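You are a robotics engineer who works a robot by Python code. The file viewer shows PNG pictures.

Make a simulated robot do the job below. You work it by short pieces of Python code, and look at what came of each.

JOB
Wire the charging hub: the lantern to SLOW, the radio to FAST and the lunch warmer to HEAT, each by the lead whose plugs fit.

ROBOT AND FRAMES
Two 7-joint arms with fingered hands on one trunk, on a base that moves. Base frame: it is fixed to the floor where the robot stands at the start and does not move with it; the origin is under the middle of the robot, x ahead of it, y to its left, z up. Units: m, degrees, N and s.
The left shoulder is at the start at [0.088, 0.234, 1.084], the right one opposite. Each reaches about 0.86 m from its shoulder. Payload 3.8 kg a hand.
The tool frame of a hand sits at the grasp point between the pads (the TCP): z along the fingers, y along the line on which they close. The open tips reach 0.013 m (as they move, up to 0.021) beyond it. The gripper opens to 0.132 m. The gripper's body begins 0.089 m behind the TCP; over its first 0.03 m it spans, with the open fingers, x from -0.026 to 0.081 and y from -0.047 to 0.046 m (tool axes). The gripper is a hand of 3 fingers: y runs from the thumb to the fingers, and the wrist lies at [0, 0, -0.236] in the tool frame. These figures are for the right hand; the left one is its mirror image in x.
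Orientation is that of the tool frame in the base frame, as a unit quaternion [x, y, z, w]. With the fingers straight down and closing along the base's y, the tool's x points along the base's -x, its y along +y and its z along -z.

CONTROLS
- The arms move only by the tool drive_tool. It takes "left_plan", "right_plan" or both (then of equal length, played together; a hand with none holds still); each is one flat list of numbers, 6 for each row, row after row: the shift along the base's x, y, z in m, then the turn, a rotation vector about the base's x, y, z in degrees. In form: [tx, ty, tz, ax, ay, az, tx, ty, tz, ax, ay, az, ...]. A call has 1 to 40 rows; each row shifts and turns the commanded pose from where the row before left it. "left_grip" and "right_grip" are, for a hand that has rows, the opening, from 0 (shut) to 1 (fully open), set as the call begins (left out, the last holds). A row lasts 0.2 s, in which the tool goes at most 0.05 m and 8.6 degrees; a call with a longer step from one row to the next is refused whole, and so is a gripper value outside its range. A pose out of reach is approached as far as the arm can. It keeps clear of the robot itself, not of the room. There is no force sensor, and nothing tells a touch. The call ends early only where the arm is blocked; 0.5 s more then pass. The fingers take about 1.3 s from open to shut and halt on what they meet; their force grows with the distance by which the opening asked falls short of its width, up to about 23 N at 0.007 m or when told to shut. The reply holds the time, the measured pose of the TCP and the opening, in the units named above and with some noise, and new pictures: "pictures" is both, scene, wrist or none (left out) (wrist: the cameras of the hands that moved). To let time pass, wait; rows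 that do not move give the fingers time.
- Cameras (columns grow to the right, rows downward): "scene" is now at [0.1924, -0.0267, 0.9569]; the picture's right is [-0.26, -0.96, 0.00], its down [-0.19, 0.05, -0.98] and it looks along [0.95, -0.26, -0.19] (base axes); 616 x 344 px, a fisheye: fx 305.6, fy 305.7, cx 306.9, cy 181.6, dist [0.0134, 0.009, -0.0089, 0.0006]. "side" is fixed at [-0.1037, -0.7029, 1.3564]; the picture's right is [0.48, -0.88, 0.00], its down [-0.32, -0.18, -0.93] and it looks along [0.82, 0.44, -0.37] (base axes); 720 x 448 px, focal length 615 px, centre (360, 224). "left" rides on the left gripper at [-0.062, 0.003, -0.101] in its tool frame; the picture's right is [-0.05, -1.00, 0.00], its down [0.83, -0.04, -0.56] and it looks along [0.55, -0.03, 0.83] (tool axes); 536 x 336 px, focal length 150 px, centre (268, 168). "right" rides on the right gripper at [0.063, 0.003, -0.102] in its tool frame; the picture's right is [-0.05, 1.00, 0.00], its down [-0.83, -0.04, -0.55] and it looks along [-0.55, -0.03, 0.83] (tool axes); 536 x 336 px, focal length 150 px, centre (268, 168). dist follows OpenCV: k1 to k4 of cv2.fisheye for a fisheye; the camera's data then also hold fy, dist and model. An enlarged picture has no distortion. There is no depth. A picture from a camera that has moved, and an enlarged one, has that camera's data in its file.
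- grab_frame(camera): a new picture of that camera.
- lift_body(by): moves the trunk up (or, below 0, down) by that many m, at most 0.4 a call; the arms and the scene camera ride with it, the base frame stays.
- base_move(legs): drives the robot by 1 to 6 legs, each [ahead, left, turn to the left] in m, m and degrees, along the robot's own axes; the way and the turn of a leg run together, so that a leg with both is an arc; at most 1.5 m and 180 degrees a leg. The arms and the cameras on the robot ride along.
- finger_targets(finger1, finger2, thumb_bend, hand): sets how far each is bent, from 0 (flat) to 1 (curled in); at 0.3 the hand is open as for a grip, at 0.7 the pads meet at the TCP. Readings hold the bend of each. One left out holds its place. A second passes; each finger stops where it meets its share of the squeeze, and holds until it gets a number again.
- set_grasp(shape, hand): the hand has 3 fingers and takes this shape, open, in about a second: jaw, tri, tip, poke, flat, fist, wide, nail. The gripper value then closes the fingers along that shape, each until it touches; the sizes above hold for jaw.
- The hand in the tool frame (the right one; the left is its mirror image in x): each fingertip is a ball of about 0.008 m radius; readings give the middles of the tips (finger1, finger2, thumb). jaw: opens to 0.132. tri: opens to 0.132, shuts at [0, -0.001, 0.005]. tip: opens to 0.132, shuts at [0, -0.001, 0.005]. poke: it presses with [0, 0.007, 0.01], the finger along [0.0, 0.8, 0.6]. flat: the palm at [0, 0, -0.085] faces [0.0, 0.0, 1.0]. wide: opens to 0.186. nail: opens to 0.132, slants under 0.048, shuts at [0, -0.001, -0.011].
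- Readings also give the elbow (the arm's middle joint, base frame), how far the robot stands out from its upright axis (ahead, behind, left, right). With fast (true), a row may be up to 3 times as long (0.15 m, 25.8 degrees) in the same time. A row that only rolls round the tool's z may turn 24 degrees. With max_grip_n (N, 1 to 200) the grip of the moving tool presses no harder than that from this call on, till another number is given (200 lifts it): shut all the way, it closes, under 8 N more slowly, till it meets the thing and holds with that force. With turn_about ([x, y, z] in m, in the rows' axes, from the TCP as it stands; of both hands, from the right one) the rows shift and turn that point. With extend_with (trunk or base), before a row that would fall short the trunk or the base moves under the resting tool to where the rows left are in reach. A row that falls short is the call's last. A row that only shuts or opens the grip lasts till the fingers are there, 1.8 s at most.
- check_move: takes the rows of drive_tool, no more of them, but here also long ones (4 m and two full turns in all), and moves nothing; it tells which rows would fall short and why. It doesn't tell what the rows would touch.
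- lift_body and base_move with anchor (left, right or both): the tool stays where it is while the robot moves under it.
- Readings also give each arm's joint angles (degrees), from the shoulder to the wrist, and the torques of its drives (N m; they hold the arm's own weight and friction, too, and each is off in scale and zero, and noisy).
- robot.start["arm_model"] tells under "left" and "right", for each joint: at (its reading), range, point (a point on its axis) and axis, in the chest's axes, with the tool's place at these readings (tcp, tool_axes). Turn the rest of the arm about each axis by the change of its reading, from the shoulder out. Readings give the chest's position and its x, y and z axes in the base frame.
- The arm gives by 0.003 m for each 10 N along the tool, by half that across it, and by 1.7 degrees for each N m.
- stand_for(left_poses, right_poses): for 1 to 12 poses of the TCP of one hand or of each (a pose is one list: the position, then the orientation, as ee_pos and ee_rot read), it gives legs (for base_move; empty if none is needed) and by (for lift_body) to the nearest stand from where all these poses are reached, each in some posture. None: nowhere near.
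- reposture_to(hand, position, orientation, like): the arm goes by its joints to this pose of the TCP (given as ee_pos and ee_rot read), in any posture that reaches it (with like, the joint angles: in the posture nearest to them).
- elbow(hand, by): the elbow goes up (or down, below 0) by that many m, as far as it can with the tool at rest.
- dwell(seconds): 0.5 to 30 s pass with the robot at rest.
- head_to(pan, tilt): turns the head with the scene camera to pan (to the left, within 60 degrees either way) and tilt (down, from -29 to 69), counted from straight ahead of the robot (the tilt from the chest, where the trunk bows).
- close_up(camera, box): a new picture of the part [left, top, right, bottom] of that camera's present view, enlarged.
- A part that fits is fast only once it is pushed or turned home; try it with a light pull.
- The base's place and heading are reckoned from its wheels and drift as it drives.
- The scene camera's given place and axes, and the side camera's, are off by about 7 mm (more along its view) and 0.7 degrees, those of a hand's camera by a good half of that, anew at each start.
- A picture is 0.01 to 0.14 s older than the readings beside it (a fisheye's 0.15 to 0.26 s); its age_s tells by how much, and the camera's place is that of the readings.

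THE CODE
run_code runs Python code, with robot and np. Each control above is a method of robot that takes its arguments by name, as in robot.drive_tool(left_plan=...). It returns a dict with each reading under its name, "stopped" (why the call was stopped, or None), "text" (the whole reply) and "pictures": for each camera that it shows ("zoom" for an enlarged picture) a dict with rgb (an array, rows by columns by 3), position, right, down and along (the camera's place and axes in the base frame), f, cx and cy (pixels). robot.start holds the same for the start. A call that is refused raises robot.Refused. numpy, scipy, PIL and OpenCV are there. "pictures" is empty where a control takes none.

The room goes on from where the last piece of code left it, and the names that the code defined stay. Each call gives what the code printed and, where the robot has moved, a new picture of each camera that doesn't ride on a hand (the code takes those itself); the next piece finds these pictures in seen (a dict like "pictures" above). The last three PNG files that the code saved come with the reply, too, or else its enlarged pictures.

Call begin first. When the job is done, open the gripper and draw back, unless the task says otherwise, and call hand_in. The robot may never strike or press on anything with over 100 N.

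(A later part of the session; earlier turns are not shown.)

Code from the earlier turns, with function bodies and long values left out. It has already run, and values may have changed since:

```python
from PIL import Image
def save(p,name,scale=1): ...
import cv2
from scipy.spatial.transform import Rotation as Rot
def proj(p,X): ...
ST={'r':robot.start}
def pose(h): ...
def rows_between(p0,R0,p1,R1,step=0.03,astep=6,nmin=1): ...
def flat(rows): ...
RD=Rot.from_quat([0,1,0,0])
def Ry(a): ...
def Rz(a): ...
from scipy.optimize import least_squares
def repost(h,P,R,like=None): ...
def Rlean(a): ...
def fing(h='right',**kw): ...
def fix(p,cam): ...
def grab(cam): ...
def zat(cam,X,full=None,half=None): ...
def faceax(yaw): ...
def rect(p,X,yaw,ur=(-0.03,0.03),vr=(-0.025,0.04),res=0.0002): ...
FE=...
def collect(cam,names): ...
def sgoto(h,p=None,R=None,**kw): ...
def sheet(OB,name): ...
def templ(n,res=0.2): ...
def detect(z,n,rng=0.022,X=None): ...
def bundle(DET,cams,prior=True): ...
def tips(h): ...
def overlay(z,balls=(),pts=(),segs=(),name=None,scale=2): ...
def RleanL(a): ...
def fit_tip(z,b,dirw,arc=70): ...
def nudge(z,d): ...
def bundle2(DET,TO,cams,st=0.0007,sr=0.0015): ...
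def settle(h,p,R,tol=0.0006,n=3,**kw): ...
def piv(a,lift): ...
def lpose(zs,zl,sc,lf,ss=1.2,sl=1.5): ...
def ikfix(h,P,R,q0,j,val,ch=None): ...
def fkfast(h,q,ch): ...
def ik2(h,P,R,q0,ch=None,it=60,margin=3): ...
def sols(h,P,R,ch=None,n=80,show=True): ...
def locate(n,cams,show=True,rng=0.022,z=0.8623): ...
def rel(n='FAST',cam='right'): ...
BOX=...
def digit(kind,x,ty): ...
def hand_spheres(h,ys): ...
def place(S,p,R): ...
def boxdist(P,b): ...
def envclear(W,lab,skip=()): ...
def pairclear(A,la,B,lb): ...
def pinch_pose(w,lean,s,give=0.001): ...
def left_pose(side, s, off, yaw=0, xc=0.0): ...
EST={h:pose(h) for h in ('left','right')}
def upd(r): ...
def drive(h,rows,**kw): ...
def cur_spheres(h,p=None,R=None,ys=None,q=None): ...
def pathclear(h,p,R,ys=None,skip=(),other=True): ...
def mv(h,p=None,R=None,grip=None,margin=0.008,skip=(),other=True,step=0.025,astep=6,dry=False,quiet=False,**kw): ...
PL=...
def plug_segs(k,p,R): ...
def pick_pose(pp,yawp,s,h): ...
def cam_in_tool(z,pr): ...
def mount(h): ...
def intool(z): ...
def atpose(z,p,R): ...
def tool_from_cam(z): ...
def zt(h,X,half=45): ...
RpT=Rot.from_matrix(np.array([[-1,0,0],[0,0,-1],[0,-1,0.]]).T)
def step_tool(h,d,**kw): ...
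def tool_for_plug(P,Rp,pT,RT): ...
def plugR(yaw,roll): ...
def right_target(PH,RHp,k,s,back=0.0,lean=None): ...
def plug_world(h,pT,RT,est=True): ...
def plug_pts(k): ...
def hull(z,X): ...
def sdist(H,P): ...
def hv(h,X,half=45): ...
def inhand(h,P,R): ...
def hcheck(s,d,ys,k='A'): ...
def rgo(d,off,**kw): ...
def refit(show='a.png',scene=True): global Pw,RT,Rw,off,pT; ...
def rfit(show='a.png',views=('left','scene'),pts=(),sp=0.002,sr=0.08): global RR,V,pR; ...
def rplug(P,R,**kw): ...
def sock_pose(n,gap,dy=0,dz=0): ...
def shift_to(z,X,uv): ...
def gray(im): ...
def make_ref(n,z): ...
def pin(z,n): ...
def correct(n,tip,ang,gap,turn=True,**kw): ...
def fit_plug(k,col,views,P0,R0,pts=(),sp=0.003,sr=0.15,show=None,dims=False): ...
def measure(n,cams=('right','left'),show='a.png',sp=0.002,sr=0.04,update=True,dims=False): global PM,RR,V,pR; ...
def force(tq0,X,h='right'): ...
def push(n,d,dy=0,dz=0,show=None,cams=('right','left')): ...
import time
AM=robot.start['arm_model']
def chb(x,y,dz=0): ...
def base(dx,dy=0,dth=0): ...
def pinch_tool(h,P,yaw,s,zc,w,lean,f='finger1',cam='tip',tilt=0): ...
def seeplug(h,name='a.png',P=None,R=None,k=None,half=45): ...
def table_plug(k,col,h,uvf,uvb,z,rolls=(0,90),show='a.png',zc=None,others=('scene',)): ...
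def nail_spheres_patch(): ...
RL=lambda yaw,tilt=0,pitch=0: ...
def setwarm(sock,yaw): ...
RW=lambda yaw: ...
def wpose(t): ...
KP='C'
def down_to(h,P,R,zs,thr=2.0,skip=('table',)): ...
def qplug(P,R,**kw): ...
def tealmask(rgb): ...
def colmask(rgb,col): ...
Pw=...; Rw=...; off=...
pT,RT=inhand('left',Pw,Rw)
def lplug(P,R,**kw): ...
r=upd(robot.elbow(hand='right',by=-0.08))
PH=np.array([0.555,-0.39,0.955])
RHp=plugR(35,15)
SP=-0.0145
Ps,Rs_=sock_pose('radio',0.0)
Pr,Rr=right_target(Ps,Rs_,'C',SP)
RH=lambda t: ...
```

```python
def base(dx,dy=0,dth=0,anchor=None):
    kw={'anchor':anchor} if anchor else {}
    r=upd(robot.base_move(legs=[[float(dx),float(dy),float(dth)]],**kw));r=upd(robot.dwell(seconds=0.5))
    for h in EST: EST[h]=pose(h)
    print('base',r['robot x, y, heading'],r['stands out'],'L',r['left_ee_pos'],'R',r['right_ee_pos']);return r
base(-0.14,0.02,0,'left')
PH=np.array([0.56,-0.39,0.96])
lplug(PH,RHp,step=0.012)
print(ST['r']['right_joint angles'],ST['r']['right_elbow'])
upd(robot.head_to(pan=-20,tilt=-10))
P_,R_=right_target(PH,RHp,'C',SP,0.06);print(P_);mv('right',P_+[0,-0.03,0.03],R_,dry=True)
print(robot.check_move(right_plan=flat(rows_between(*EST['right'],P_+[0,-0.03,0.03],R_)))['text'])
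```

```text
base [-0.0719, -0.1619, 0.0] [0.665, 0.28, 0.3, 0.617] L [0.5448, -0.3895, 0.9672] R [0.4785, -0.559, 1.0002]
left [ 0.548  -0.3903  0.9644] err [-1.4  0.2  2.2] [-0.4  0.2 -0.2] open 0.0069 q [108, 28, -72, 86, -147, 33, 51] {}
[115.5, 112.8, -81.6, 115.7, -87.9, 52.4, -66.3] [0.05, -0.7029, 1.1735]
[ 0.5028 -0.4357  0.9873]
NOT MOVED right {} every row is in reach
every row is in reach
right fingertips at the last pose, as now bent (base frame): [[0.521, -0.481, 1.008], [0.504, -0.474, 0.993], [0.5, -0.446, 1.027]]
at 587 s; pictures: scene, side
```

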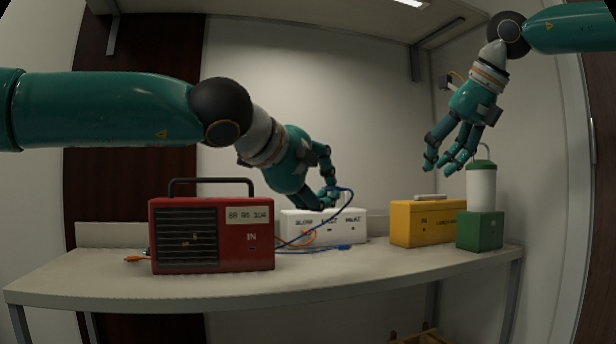

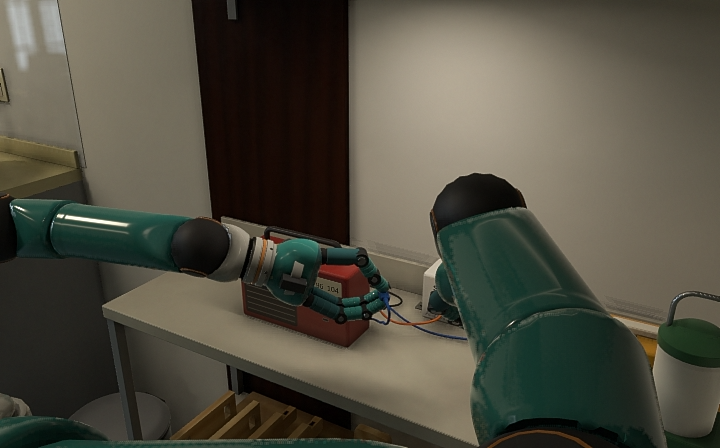

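```python
mv('right',[0.63,-0.51,1.04],Rz(5)*Rlean(55))
r=upd(robot.elbow(hand='right',by=-0.09));print(r['right_joint angles'],r['right_elbow'])
P_,R_=right_target(PH,RHp,'C',SP,0.06)
mv('right',P_+[0.02,-0.045,0.03],Rz(20)*Rlean(58))
mv('right',P_+[0,-0.005,0.012],R_);upd(robot.dwell(seconds=0.5));print(ST['r']['right_elbow'])
fing(finger1=0.585,finger2=0.45,thumb_bend=0.625);fing(finger1=0.585,finger2=0.45,thumb_bend=0.625)
V,T=refit();save(grab('right'),'b.png',2)
```

```text
right [ 0.6289 -0.5077  1.038 ] err [-1.1  2.3 -2. ] [-0.  -0.1  0. ] open 0.026 q [115, 90, -79, 98, -110, 45, -48] {}
[80.2, 79.2, -29.7, 96.5, -118.2, 62.6, -57.3] [0.1952, -0.6646, 1.0711]
right [ 0.5224 -0.4806  1.0173] err [-0.4  0.1 -0. ] [0.3 0.1 0.1] open 0.026 q [51, 105, -18, 118, -102, 34, -59] {}
right [ 0.5022 -0.4404  0.9994] err [-0.6  0.3  0.1] [ 0.1 -0.1 -0.4] open 0.026 q [43, 100, -13, 111, -59, 30, -73] {}
[0.0824, -0.7116, 1.117]
right bend [0.58, 0.52, 0.62] tips [[12.4, 27.7, 7.4], [-12.3, 37.4, 6.9], [1.1, -21.9, 3.5]]
right bend [0.58, 0.45, 0.62] tips [[12.4, 27.7, 7.4], [-12.3, 49.6, 4.6], [1.1, -21.9, 3.5]]
in left [-8.   0.6  6.5] [-5.3  2.7  1.1] offs [[-0.0, -0.0, -0.0], [1.9, 0.9, 1.2], [1.1, 1.1, 1.0]]
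right tips in plug frame [[-67.7, -26.4, 36.6], [-86.5, -34.3, 10.5], [-63.3, 23.0, 49.0]]
at 598 s; pictures: scene, side, a.png, b.png
```

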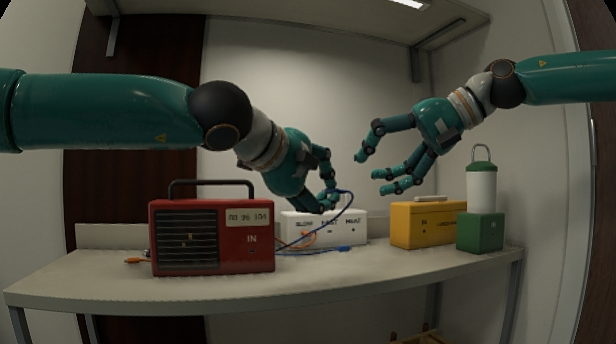

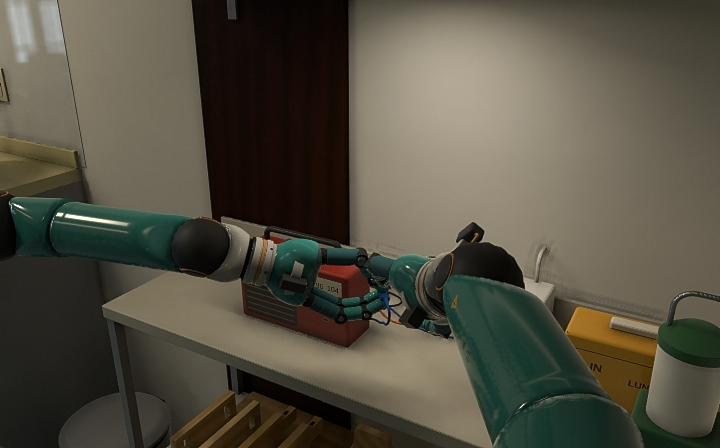

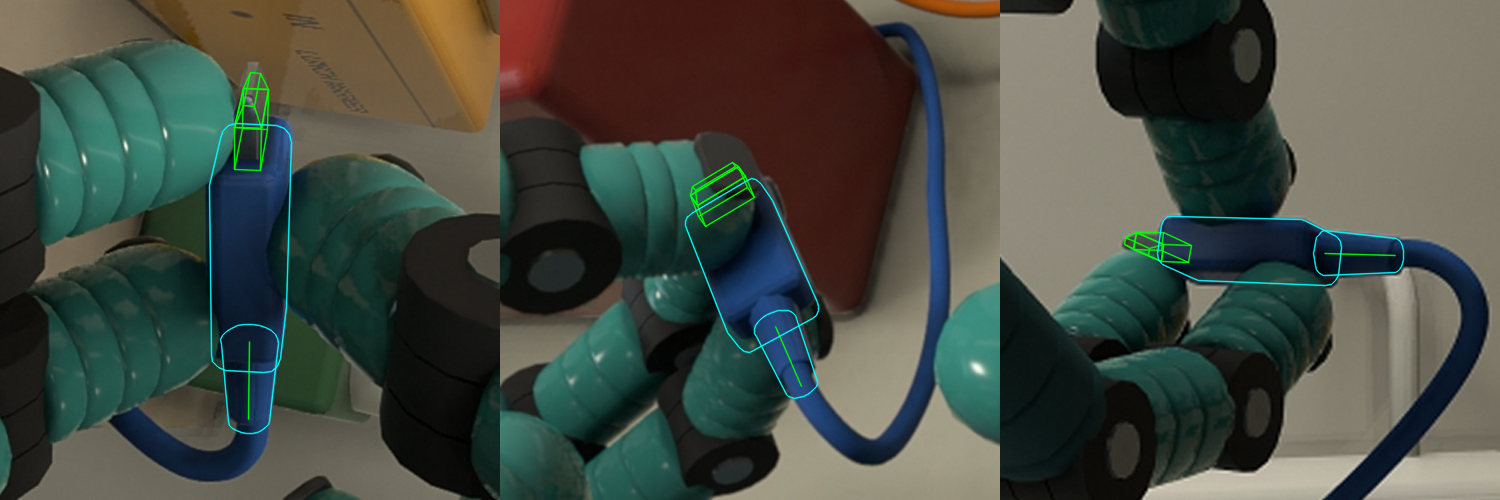

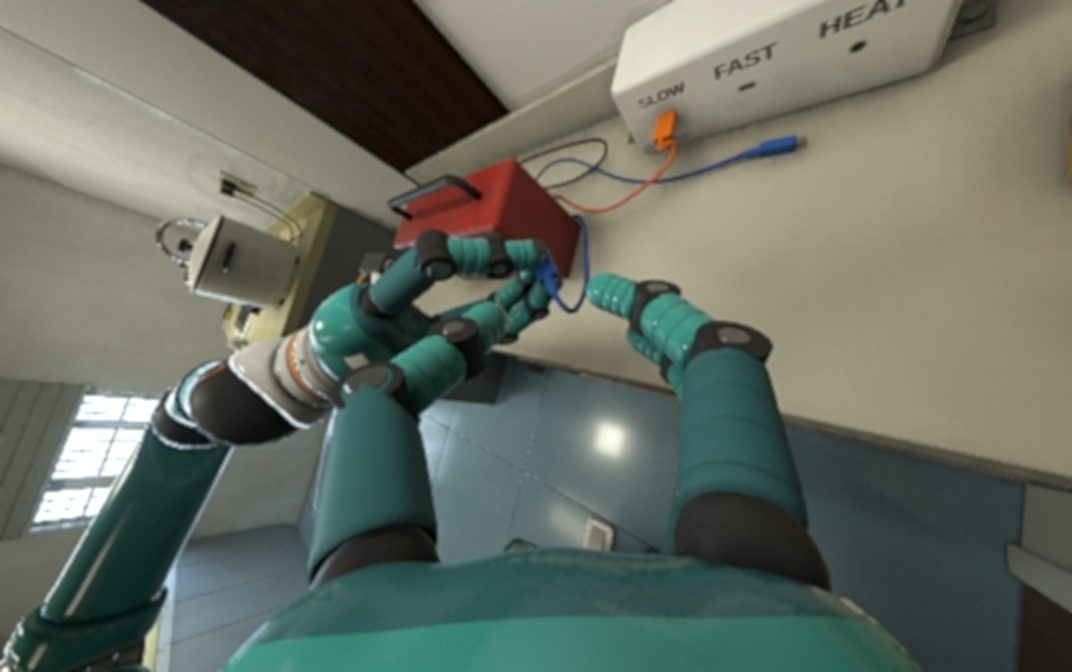

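```python
def hchk(d,s=None,ys=None):
    P_,R_=right_target(Pw,Rw,KP,SP if s is None else s)
    ys=ys or [t[1] for t in ST['r']['right_fingertips']];S,lr=hand_spheres('right',ys);A=place(S,P_+Rw.apply(d),R_)
    S2,ll=hand_spheres('left',[t[1] for t in ST['r']['left_fingertips']]);B=place(S2,*EST['left'])
    print(s,(np.array(d)*1000).round(1),[(float(a),b) for a,b in pairclear(A,lr,B,ll)[:3]])
print('left tips in plug',(Rw.inv().apply(EST['left'][0]+EST['left'][1].apply(np.array(ST['r']['left_fingertips']))-Pw)*1000).round(1).tolist())
ty=pinch_pose(0.0126,60,SP)[2];print(ty)
for d in [(-0.03,0,0.022),(-0.012,0,0.008),(-0.004,0,0.0015),(0,0,0)]: hchk(d)
for s in (-0.013,-0.0145,-0.016): hchk((0,0,0),s,[ty,0.05,ty])
rgo((-0.03,0,0.022),off[1]);rgo((-0.014,0,0.009),off[1]);upd(robot.dwell(seconds=0.5))
V,T=refit();save(hv('right',Pw+Rw.apply([-0.015,0,0]),70),'b.png',1.5)
```

```text
left tips in plug [[5.2, 3.1, -10.3], [-19.9, 2.8, -10.7], [-8.7, 2.9, 10.5]]
0.011869709347747314
None [-30.   0.  22.] [(16.4, ('th', 'th')), (31.5, ('th', 'f2')), (33.0, ('f1', 'th'))]
None [-12.   0.   8.] [(2.9, ('th', 'th')), (14.2, ('th', 'f2')), (18.4, ('f1', 'f2'))]
None [-4.   0.   1.5] [(2.8, ('th', 'th')), (9.3, ('th', 'f2')), (15.1, ('f1', 'f2'))]
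None [0 0 0] [(1.8, ('th', 'th')), (8.8, ('th', 'f2')), (13.8, ('th', 'f1'))]
-0.013 [0 0 0] [(0.1, ('th', 'f2')), (0.4, ('th', 'th')), (2.7, ('f1', 'th'))]
-0.0145 [0 0 0] [(-0.4, ('th', 'f2')), (0.9, ('th', 'th')), (3.1, ('f1', 'th'))]
-0.016 [0 0 0] [(-0.8, ('th', 'f2')), (1.6, ('th', 'th')), (3.6, ('f1', 'th'))]
right [ 0.518  -0.4237  0.9777] err [ 0.5  0.7 -0.4] [0.  0.2 0.3] open 0.0369 q [51, 92, -20, 109, -66, 33, -72] {}
right [ 0.5278 -0.4136  0.9661] err [-0.7 -1.6  0.4] [-0.1  0.3  0.1] open 0.0369 q [55, 89, -24, 108, -72, 33, -69] {}
in left [-6.9  0.7  5.8] [-5.   2.8 -0.1] offs [[0.0, -0.0, -0.0], [0.7, 0.7, -0.0], [1.0, 0.6, 1.0]]
right tips in plug frame [[-29.0, -29.0, 1.0], [-47.1, -38.5, -25.1], [-27.8, 20.7, 12.6]]
at 601 s; pictures: scene, side, a.png, b.png
```

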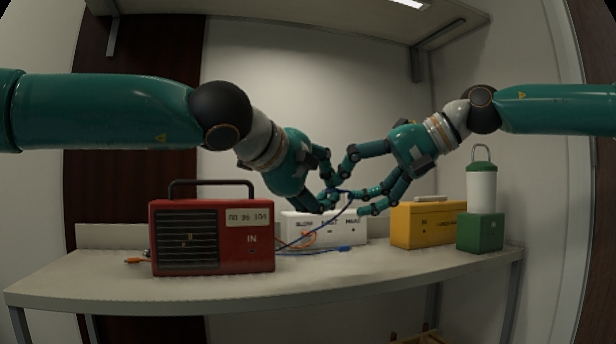

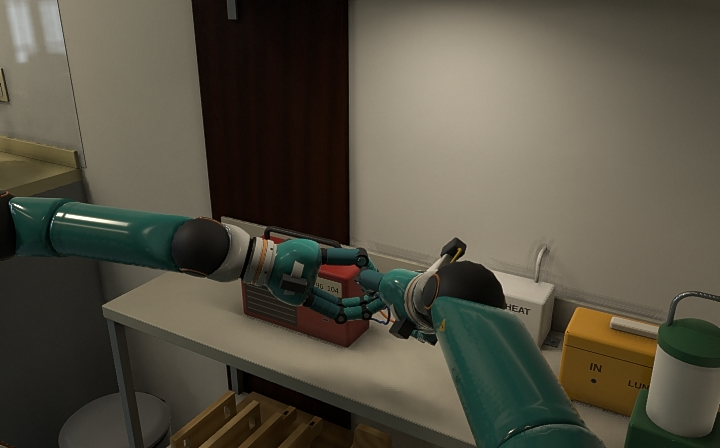

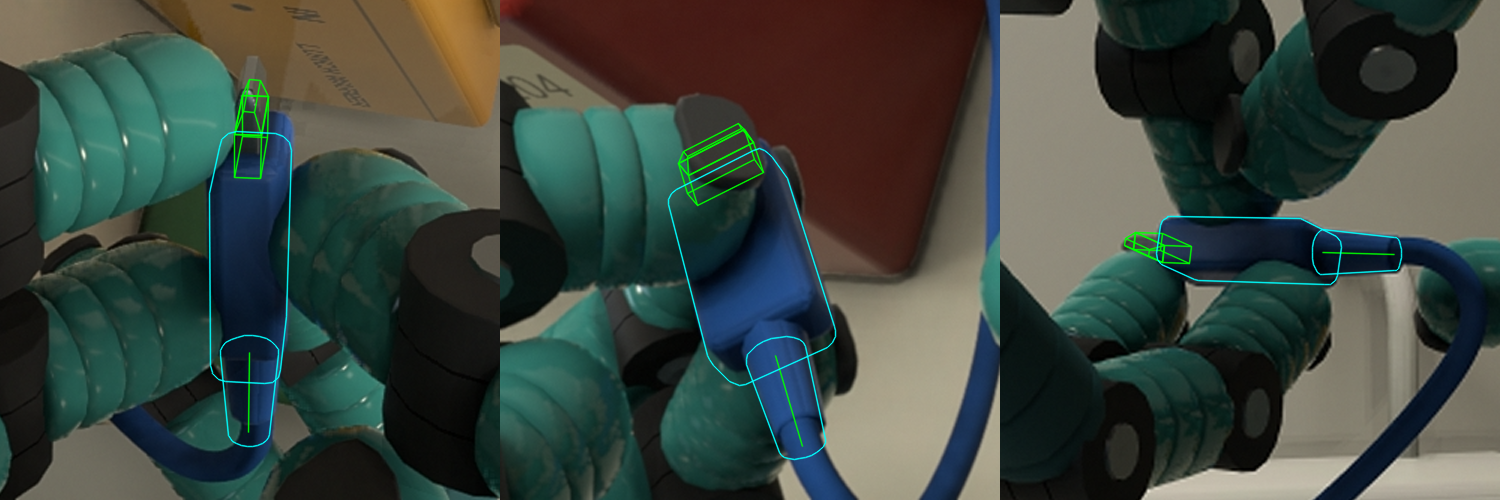

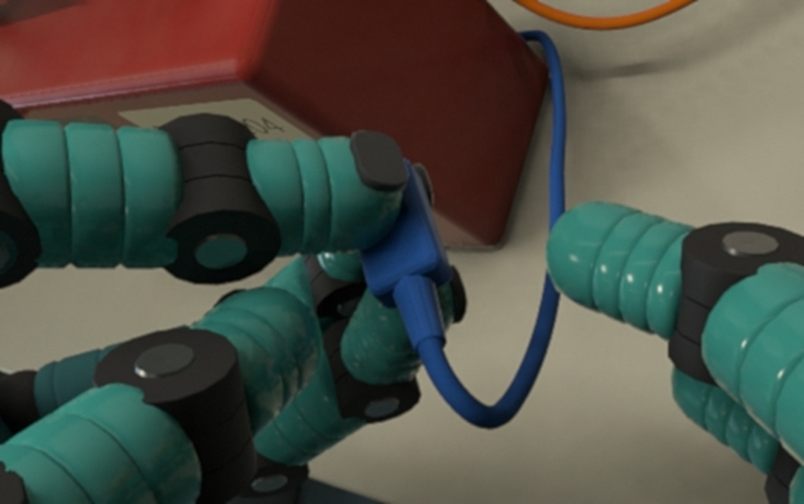

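```python
def fit_plug(k,col,views,P0,R0,pts=(),sp=0.003,sr=0.15,show=None,dims=False,dots=False):
    m0=dict(PL[k]);body,rel,shell=plug_pts(k);data=[];nv=len(views);raw=[]
    for z,sg in views:
        m=colmask(z['rgb'],col).astype(np.uint8);m=cv2.morphologyEx(m,cv2.MORPH_CLOSE,np.ones((3,3),np.uint8));m=cv2.morphologyEx(m,cv2.MORPH_OPEN,np.ones((3,3),np.uint8))
        a=z['rgb'].astype(int);occ=(tealmask(z['rgb'])|(a.max(2)<38))&(m==0);occ=cv2.morphologyEx(occ.astype(np.uint8),cv2.MORPH_OPEN,np.ones((3,3),np.uint8));occ=cv2.dilate(occ,np.ones((9,9),np.uint8))>0
        cs=cv2.findContours(m,cv2.RETR_EXTERNAL,cv2.CHAIN_APPROX_NONE)[0]
        C=np.vstack([c[:,0] for c in cs]) if len(cs) else np.zeros((0,2),int);C=C[(C[:,0]>1)&(C[:,1]>1)&(C[:,0]<m.shape[1]-2)&(C[:,1]<m.shape[0]-2)]
        raw.append((C,occ))
    def unpack(x):
        return P0+x[:3],Rot.from_rotvec(x[3:6])*R0,[nudge(z,np.r_[x[6+3*i:9+3*i],0,0,0]) for i,(z,sg) in enumerate(views)]
    def select(x,band):
        P,R,Z=unpack(x);data.clear();m=PL[k]
        for z,(C,occ) in zip(Z,raw):
            sc=((P-z['position'])@z['along'])/z['f']*1000
            d=np.minimum(sdist(hull(z,P+R.apply(body)),C),sdist(hull(z,P+R.apply(rel)),C))*sc
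            t0,t1=proj(z,P),proj(z,P+R.apply([-m['L']-m['rl']+0.001,0,0]));e=(t1-t0)/np.linalg.norm(t1-t0)
            C=C[(d<band)&((C-t1)@e<0)][::(2 if sc<0.2 else 1)];data.append((C+0.5,occ[C[:,1],C[:,0]],sc))
    def f(x,fs):
        P,R,Z=unpack(x);out=[];b,rl,sh=body,rel,shell
        if dims:
            for j,kk in enumerate('LWT'): PL[k][kk]=m0[kk]+x[6+4*nv+j]
            b,rl,sh=plug_pts(k);out+=list(x[6+4*nv:]/0.001)
        for i,(z,(C,oc,sc)) in enumerate(zip(Z,data)):
            if len(C)==0: continue
            d=np.minimum(sdist(hull(z,P+R.apply(b)),C),sdist(hull(z,P+R.apply(rl)),C))*sc+0.5*sc+x[6+3*nv+i]*1000
            ins=sdist(hull(z,P+R.apply(sh)),C)*sc<0.4
            d=np.where(oc|ins,np.maximum(d,0),d);out+=list(np.sign(d)*np.sqrt(np.log1p((d/fs)**2))*0.45)
            if fs>0.9: out+=list(0.06*np.where(oc&~ins,np.minimum(d*0+np.minimum(sdist(hull(z,P+R.apply(b)),C),sdist(hull(z,P+R.apply(rl)),C))*sc,0),0).clip(-2,0))
        for i,X,u,v in pts: out+=list((proj(Z[i],P+R.apply(X))-[u,v])*data[i][2]/0.1)
        out+=list(x[:3]/sp)+list(x[3:6]/sr)+list(x[6+3*nv:6+4*nv]/0.00015)
        for i,(z,sg) in enumerate(views): out+=list(x[6+3*i:9+3*i]/max(sg,1e-5))
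        return np.array(out)
    x=np.zeros(6+4*nv+(3 if dims else 0));xs=np.full(len(x),0.001);xs[3:6]=0.05
    for fs,band in ((2.5,4.5),(1.0,3),(0.4,1.5),(0.2,1.0)): select(x,band);x=least_squares(f,x,args=(fs,),x_scale=xs,max_nfev=12).x
    if dims: f(x,1);print('dims',{kk:round(PL[k][kk]*1000,2) for kk in 'LWT'},'bias',(x[6+3*nv:6+4*nv]*1000).round(2))
    P,R,Z=unpack(x);body,rel,shell=plug_pts(k)
    if show:
        ims=[]
        for z,(C,oc,sc) in zip(Z,data):
            z=dict(z);z['rgb']=(255*(z['rgb']/255.)**0.7).astype(np.uint8)
            im=overlay(z,segs=plug_segs(k,P,R)[12:] if not PL[k].get('round') else (),scale=1.5)
            for X in (body,rel)+((shell,) if PL[k].get('round') else ()): cv2.polylines(im,[(hull(z,P+R.apply(X))*1.5).astype(np.int32)],True,(0,255,255),1,cv2.LINE_AA)
            if dots:
                for c,o in zip(C,oc): im[int(c[1]*1.5),int(c[0]*1.5)-1:int(c[0]*1.5)+1]=(255,255,0) if o else (255,0,0)
            c=(proj(z,P+R.apply([-0.012,0,0]))*1.5).astype(int);hh=250;x0=int(np.clip(c[0]-hh,0,im.shape[1]-2*hh));y0=int(np.clip(c[1]-hh,0,im.shape[0]-2*hh))
            ims.append(im[y0:y0+2*hh,x0:x0+2*hh])
        Image.fromarray(np.hstack(ims)).save(show)
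    return P,R,[x[6+3*i:9+3*i] for i in range(nv)]
P0,R0=plug_world('left',np.array([-0.0088,0.0006,0.0063]),RT)
P,R,o=fit_plug('C','blue',V,P0,R0,show='a.png',sp=0.002,sr=0.08,dots=True)
p_,R_=inhand('left',P,R);print((p_*1000).round(1),(RpT.inv()*R_).as_rotvec(degrees=True).round(1),(np.array(o)*1000).round(1))
```

```text
[-8.5  0.7  6.8] [-5.1  3.2  0.6] [[-0.  -0.  -0. ]
 [ 1.6 -0.1 -0.1]
 [ 0.8  1.5  0.9]]
at 601 s; pictures: a.png
```

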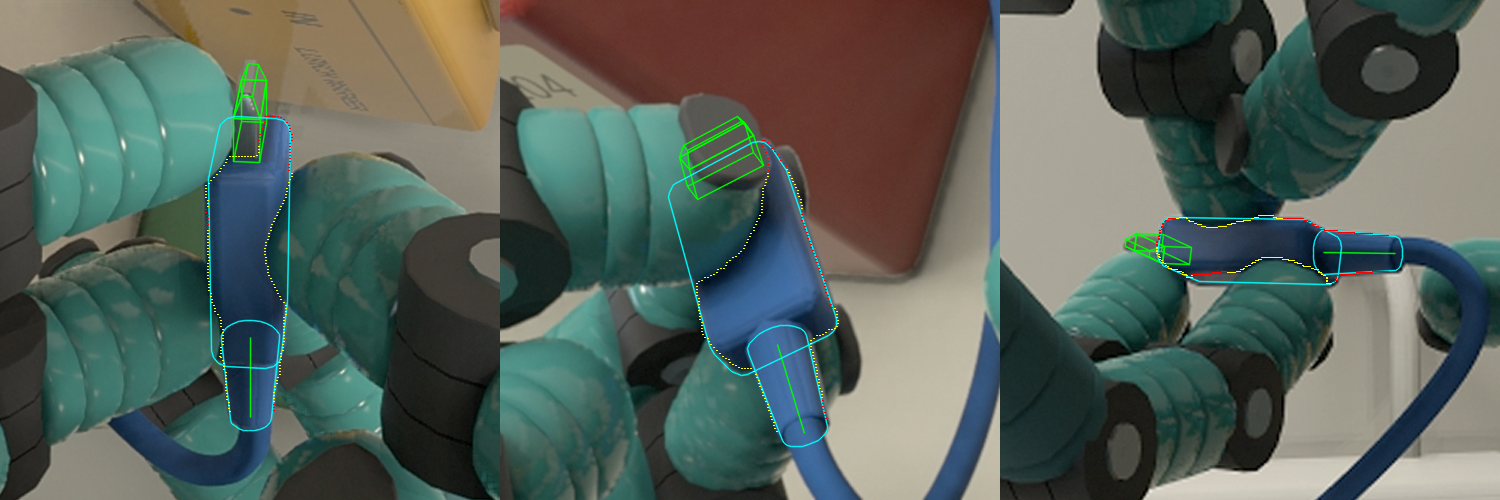

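```python
Pw,Rw,off=P,R,o;pT,RT=p_,R_
SP=-0.0145
rgo((-0.005,0.001,0.002),off[1]);rgo((0,0.001,0),off[1]);upd(robot.dwell(seconds=0.5))
V,T=refit('b.png')
fing(finger1=0.65,thumb_bend=0.655)
V,T=refit();save(zat('scene',Pw+Rw.apply([-0.015,0,0]),half=40),'c.png',1.3)
```

```text
right [ 0.535  -0.4027  0.9614] err [0.1 0.4 0.5] [ 0.2 -0.5 -0.1] open 0.0369 q [58, 87, -26, 108, -76, 33, -65] {}
right [ 0.5394 -0.4004  0.9579] err [ 0.8 -0.7 -1.1] [-0.2  0.2 -0.1] open 0.0366 q [59, 86, -28, 107, -77, 34, -64] {}
in left [-8.5  0.7  7.1] [-6.5  2.5  0.7] offs [[-0.0, -0.0, 0.0], [1.4, -0.1, -0.4], [0.9, 1.3, 0.4]]
right tips in plug frame [[-15.4, -26.5, -7.8], [-34.1, -34.8, -33.9], [-12.9, 22.7, 5.2]]
right bend [0.64, 0.45, 0.65] tips [[11.5, 18.0, 6.6], [-12.3, 49.6, 4.6], [0.2, -17.7, 4.0]]
in left [-8.5  0.7  7.2] [-6.6  2.9  0.7] offs [[-0.0, -0.0, 0.0], [1.4, -0.2, -0.3], [0.8, 1.4, 0.5]]
right tips in plug frame [[-14.3, -17.6, -4.3], [-33.9, -34.9, -34.1], [-13.8, 19.3, 2.6]]
at 604 s; pictures: scene, side, b.png, a.png, c.png
```

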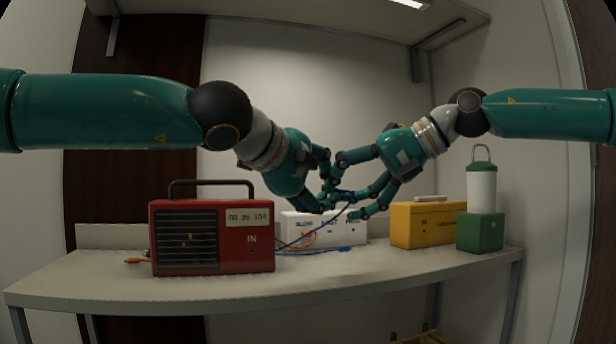

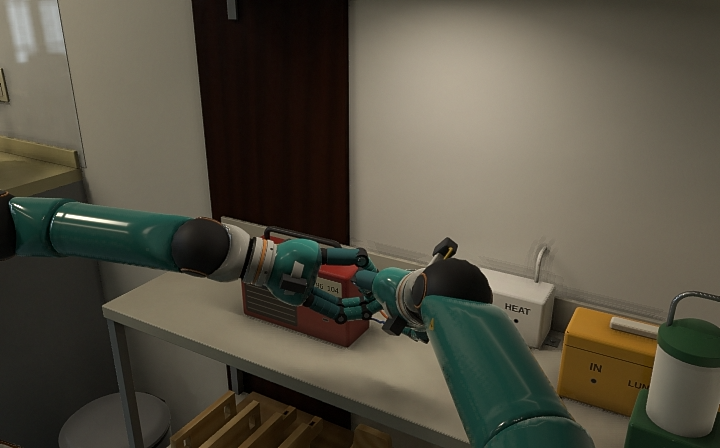

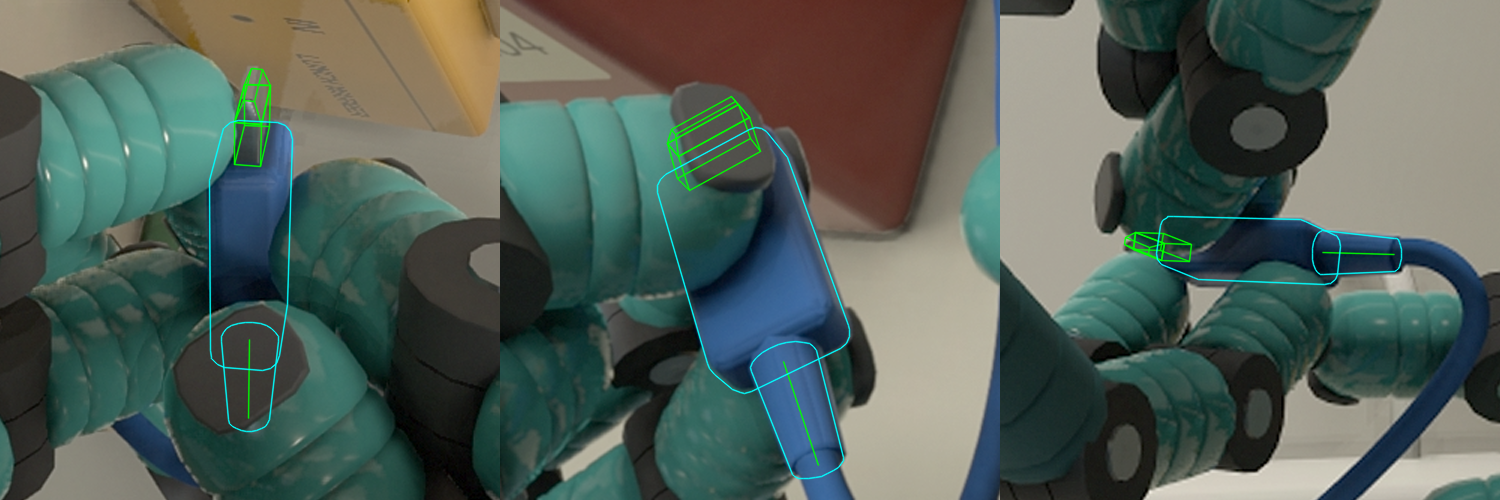

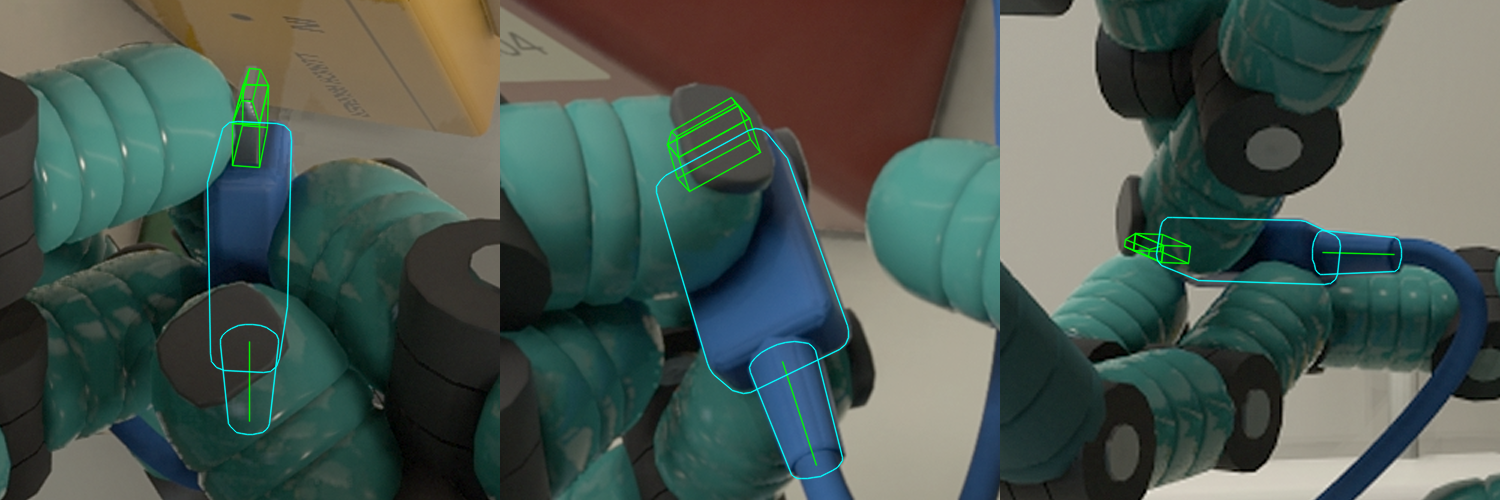

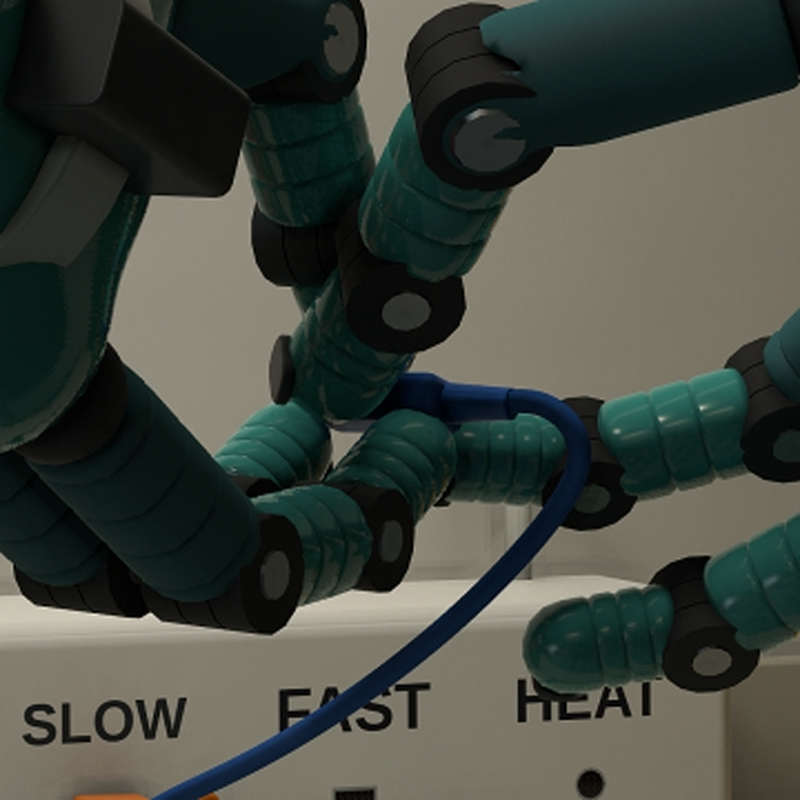

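```python
drive('right',[list(Rw.apply([-0.0003,-0.0006,0.0008]))+[0,0,0]],max_grip_n=200);upd(robot.dwell(seconds=0.5))
fing(finger1=0.77,thumb_bend=0.77)
V,T=refit('b.png')
```

```text
right bend [0.66, 0.45, 0.7] tips [[12.3, 15.0, 5.0], [-12.3, 49.6, 4.6], [0.5, -5.1, 2.1]]
in left [-7.8  0.9  8. ] [-8.   4.7  5.8] offs [[-0.0, 0.0, -0.0], [0.7, 0.9, 0.6], [0.8, 1.0, 1.2]]
right tips in plug frame [[-15.0, -12.5, -0.4], [-35.1, -29.3, -33.8], [-16.3, 10.9, 0.7]]
at 606 s; pictures: scene, side, b.png
```

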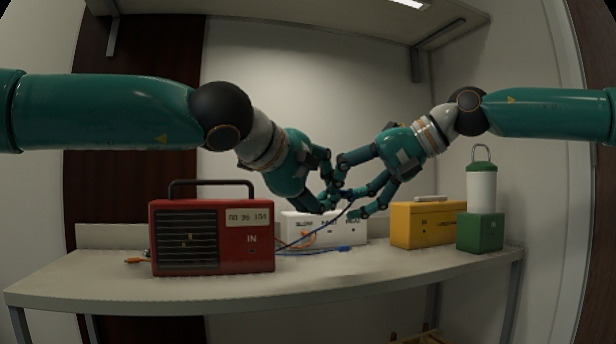

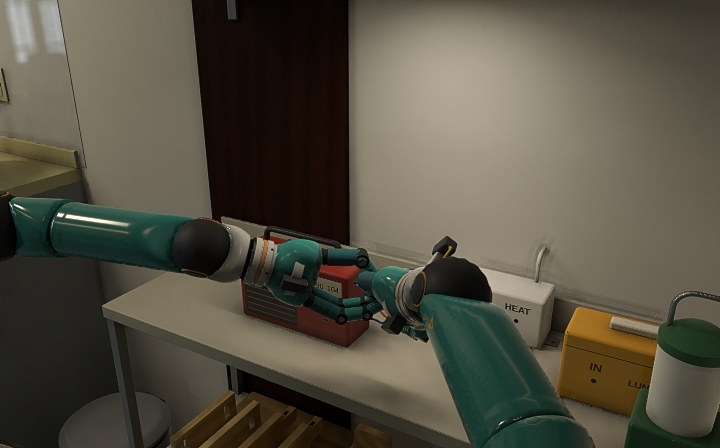

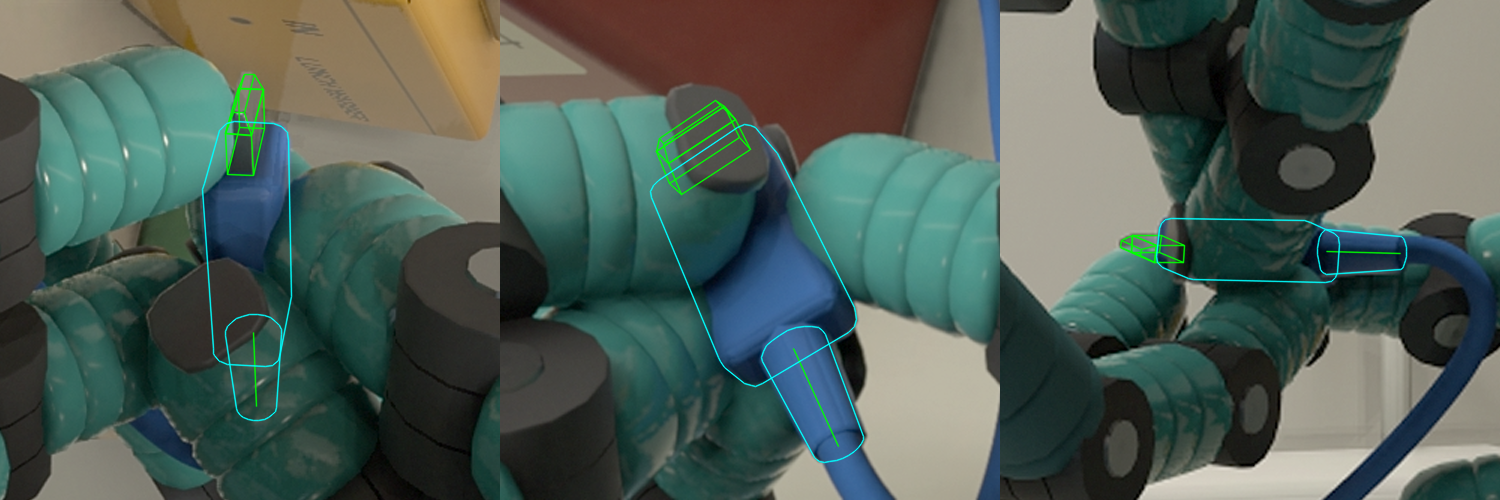

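```python
pR,RR=inhand('right',Pw-off[1],Rw)
fing('left',thumb_bend=0.62);fing('left',finger1=0.60,finger2=0.60,thumb_bend=0.55)
p,R=EST['left'];mv('left',p+R.apply([0,0,-0.02])+Rw.apply([0.004,0,0]),other=False,step=0.006)
p,R=EST['left'];mv('left',p+R.apply([0,0,-0.035]),other=False,step=0.01);upd(robot.dwell(seconds=0.5))
off=rfit(sp=0.003,sr=0.15);save(grab('right'),'b.png',2);print(ST['r']['right_fingertips'])
```

```text
left bend [0.69, 0.68, 0.62] tips [[-11.7, 8.9, 4.7], [11.9, 11.4, 5.7], [0.7, -19.8, 3.3]]
left bend [0.6, 0.6, 0.56] tips [[-11.9, 24.1, 4.6], [11.6, 24.1, 5.2], [0.2, -32.4, 4.4]]
left [ 0.5386 -0.3711  0.969 ] err [-2.2  1.5 -0.6] [-0.3  0.1  0. ] open 0.0431 q [106, 32, -71, 91, -148, 34, 52] {}
left [ 0.5205 -0.3456  0.9824] err [-0.1  0.   1.2] [ 0. -0. -0.] open 0.0431 q [105, 37, -69, 99, -147, 38, 53] {}
in right [11.67 -0.04 17.29] rot vs nominal [0.2 0.3 9.1] offs [[-0.0, -0.0, -0.0], [0.1, -0.4, 0.5], [0.9, 1.1, 1.1]]
tips in plug frame [[-16.1, -12.3, 0.2], [-37.6, -28.0, -31.7], [-15.0, 11.8, 0.6]]
[[0.0123, 0.0161, 0.0051], [-0.0123, 0.0496, 0.0046], [0.0006, -0.0048, 0.0025]]
at 611 s; pictures: scene, side, a.png, b.png
```

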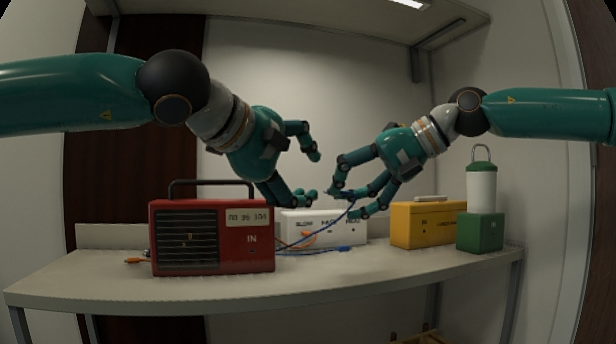

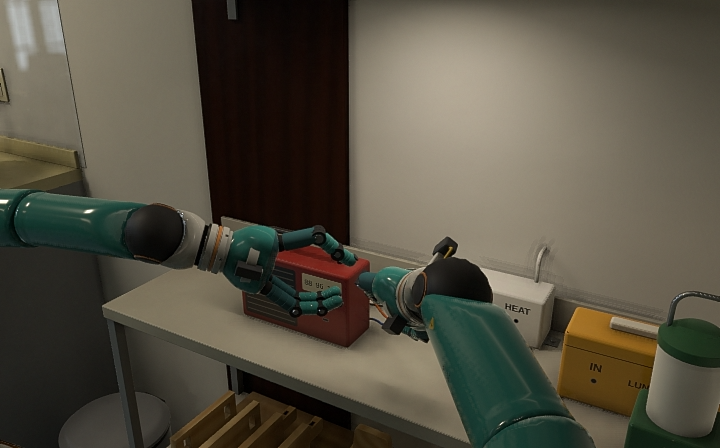

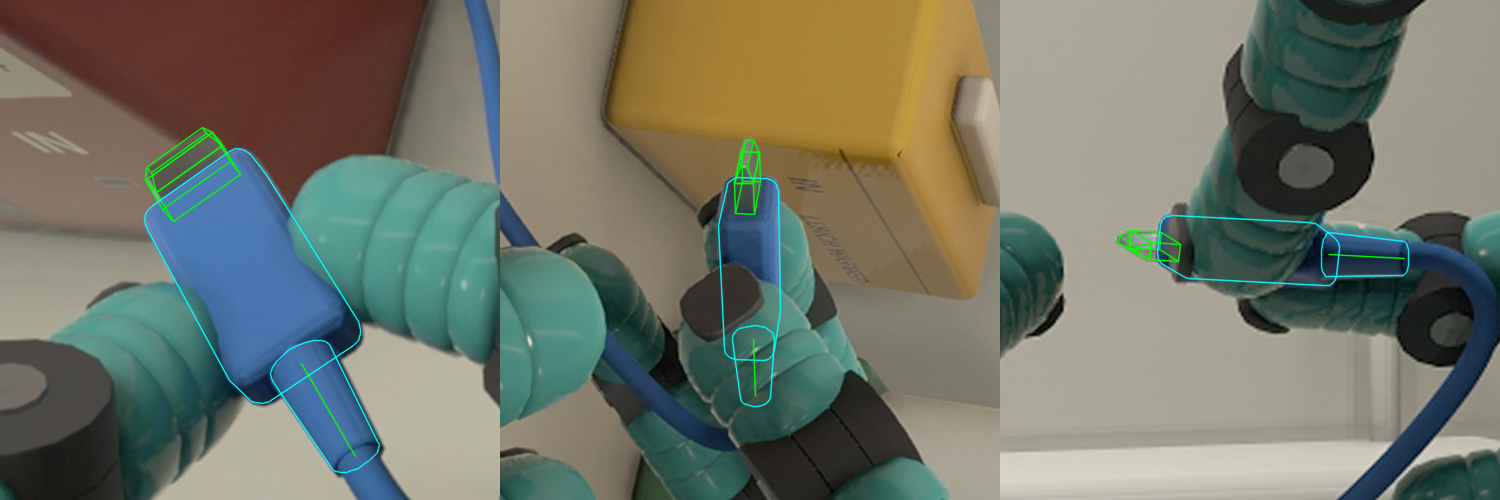

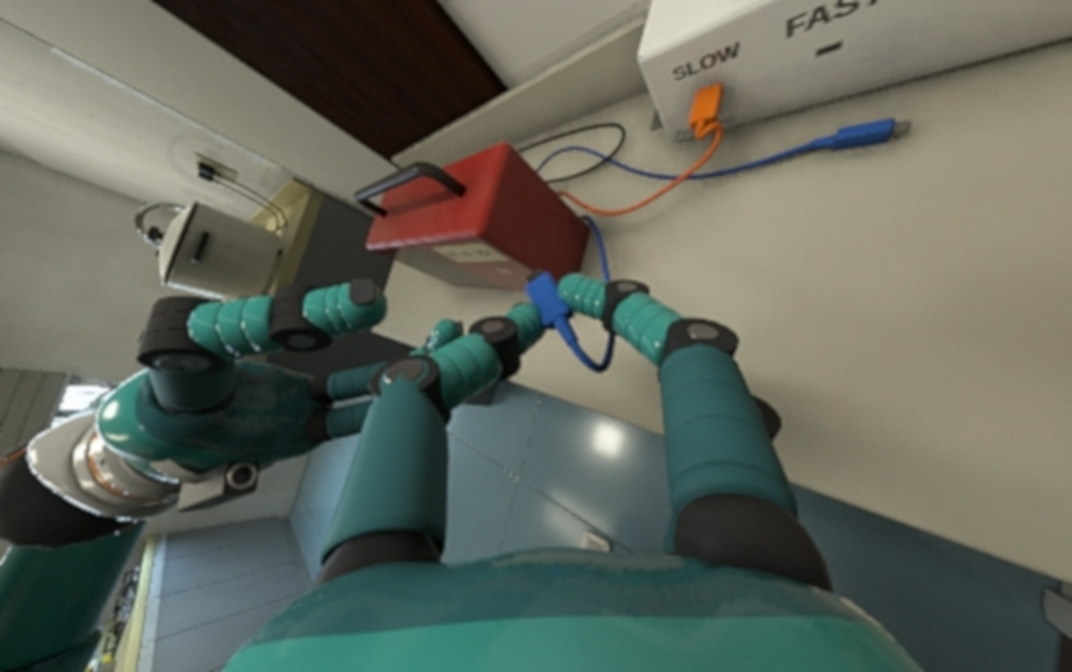

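```python
fing(finger2=0.60);fing(finger2=0.60)
def find_observer(n,N=2500,az=(35,80),el=(10,50),dist=(0.16,0.30),seed=0,grip=0.5,want=(60,25),top=5,gaps=(0.003,0.03)):
    rs=np.random.RandomState(seed);S=FE[n][0];Rs=Rz(FE[n][1]);m=mount('left');Mc=np.stack([m['right'],m['down'],m['along']],1)
    RS=[cur_spheres('right',*tool_for_plug(*sock_pose(n,g),pR,RR))[0] for g in gaps];RA=np.vstack(RS)
    SL,lab=hand_spheres('left',[grip*0.066+0.0085]*3);T=[S+Rs.apply(d) for d in ([0,0,0],[0,0,0.02],[-0.012,0,0])];out=[];rg=np.array(AM['left']['range'])
    for i in range(N):
        a,e,d=np.radians(rs.uniform(*az)),np.radians(rs.uniform(*el)),rs.uniform(*dist)
        u=Rs.apply([-np.cos(e)*np.cos(a),np.cos(e)*np.sin(a),np.sin(e)]);C=S+d*u
        v=np.array([np.tan(np.radians(rs.uniform(-30,30))),np.tan(np.radians(rs.uniform(-30,5))),1]);v=Mc@v/np.linalg.norm(v)
        R=Rot.from_rotvec(u*rs.uniform(-np.pi,np.pi))*Rot.align_vectors([-u],[v])[0];p=C-R.apply(m['position'])
        W=place(SL,p,R)
        if (np.linalg.norm(W[:,None,:3]-RA[None,:,:3],axis=2)-W[:,None,3]-RA[None,:,3]).min()<0.02: continue
        if min(x[0] for x in envclear(W,lab).values())<0.018: continue
        O=np.vstack([RS[0],W[:33]]);ok=True
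        for X in T:
            L=np.linalg.norm(X-C);w=(X-C)/L;t=np.clip((O[:,:3]-C)@w,0,L)
            if (np.linalg.norm(O[:,:3]-C-t[:,None]*w,axis=1)-O[:,3]).min()<0.001: ok=False
            ln=C+np.linspace(0,L-0.02,25)[:,None]*w
            if any(boxdist(ln,b).min()<=0.0005 for k,b in BOX.items()): ok=False
        if not ok: continue
        q,err,pts=ik2('left',p,R,ST['r']['left_joint angles'],margin=8)
        if err>5e-4 or q[3]<40: continue
        Wf,lf,_=cur_spheres('left',p,R,[grip*0.066+0.0085]*3,q)
        if min(x[0] for x in envclear(Wf,lf).values())<0.018 or (np.linalg.norm(Wf[:,None,:3]-RA[None,:,:3],axis=2)-Wf[:,None,3]-RA[None,:,3]).min()<0.02: continue
        sc=d+0.002*abs(np.degrees(a)-want[0])+0.002*abs(np.degrees(e)-want[1])+0.0003*np.degrees((R*EST['left'][1].inv()).magnitude())
        out.append((sc,p,R,q,np.degrees(a),np.degrees(e),d))
    out.sort(key=lambda o:o[0])
    for o in out[:top]: print(round(o[0],3),o[1].round(3),'z',o[2].apply([0,0,1]).round(2),'x',o[2].apply([1,0,0]).round(2),o[3].round(),'az/el/d',round(o[4]),round(o[5]),round(o[6],3))
    return out
t0=time.time();OB=find_observer('radio');print(len(OB),time.time()-t0)
off=rfit(sp=0.002,sr=0.1);save(grab('right'),'b.png',2)
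```

```text
right bend [0.65, 0.59, 0.72] tips [[12.3, 16.1, 5.1], [-12.6, 27.0, 6.1], [0.6, -4.8, 2.5]]
right bend [0.65, 0.59, 0.72] tips [[12.3, 16.1, 5.1], [-12.2, 25.4, 6.1], [0.6, -4.8, 2.5]]
0.275 [ 0.54  -0.185  0.927] z [ 0.67 -0.68 -0.3 ] x [-0.73 -0.53 -0.43] [  82.   54.  -57.  113. -156.   35.   26.] az/el/d 67 29 0.245
0.277 [ 0.529 -0.176  0.908] z [ 0.37 -0.81 -0.47] x [-0.9  -0.43  0.03] [ 134.   57. -125.  101. -107.  -13.   33.] az/el/d 76 22 0.236
0.278 [ 0.497 -0.168  0.909] z [ 0.2  -0.63 -0.75] x [-0.78 -0.56  0.27] [113.  60. -82.  99. -75.  42.  10.] az/el/d 70 25 0.247
0.278 [ 0.534 -0.17   0.916] z [ 0.6  -0.66 -0.44] x [-0.74 -0.67 -0.  ] [  95.   61.  -70.  112. -142.   32.   52.] az/el/d 69 23 0.252
0.279 [ 0.567 -0.18   0.933] z [ 0.57 -0.72 -0.39] x [-0.74 -0.66  0.13] [  98.   59.  -72.  103. -133.   22.   49.] az/el/d 77 25 0.24
175 8.459638118743896
in right [11.56  0.08 17.41] rot vs nominal [0.2 1.  8.9] offs [[-0.0, -0.0, -0.0], [0.0, -0.4, 0.5], [0.8, 1.1, 1.1]]
tips in plug frame [[-16.0, -12.3, 0.3], [-27.2, -7.8, -23.0], [-15.1, 11.8, 0.6]]
at 612 s; pictures: scene, side, a.png, b.png
```

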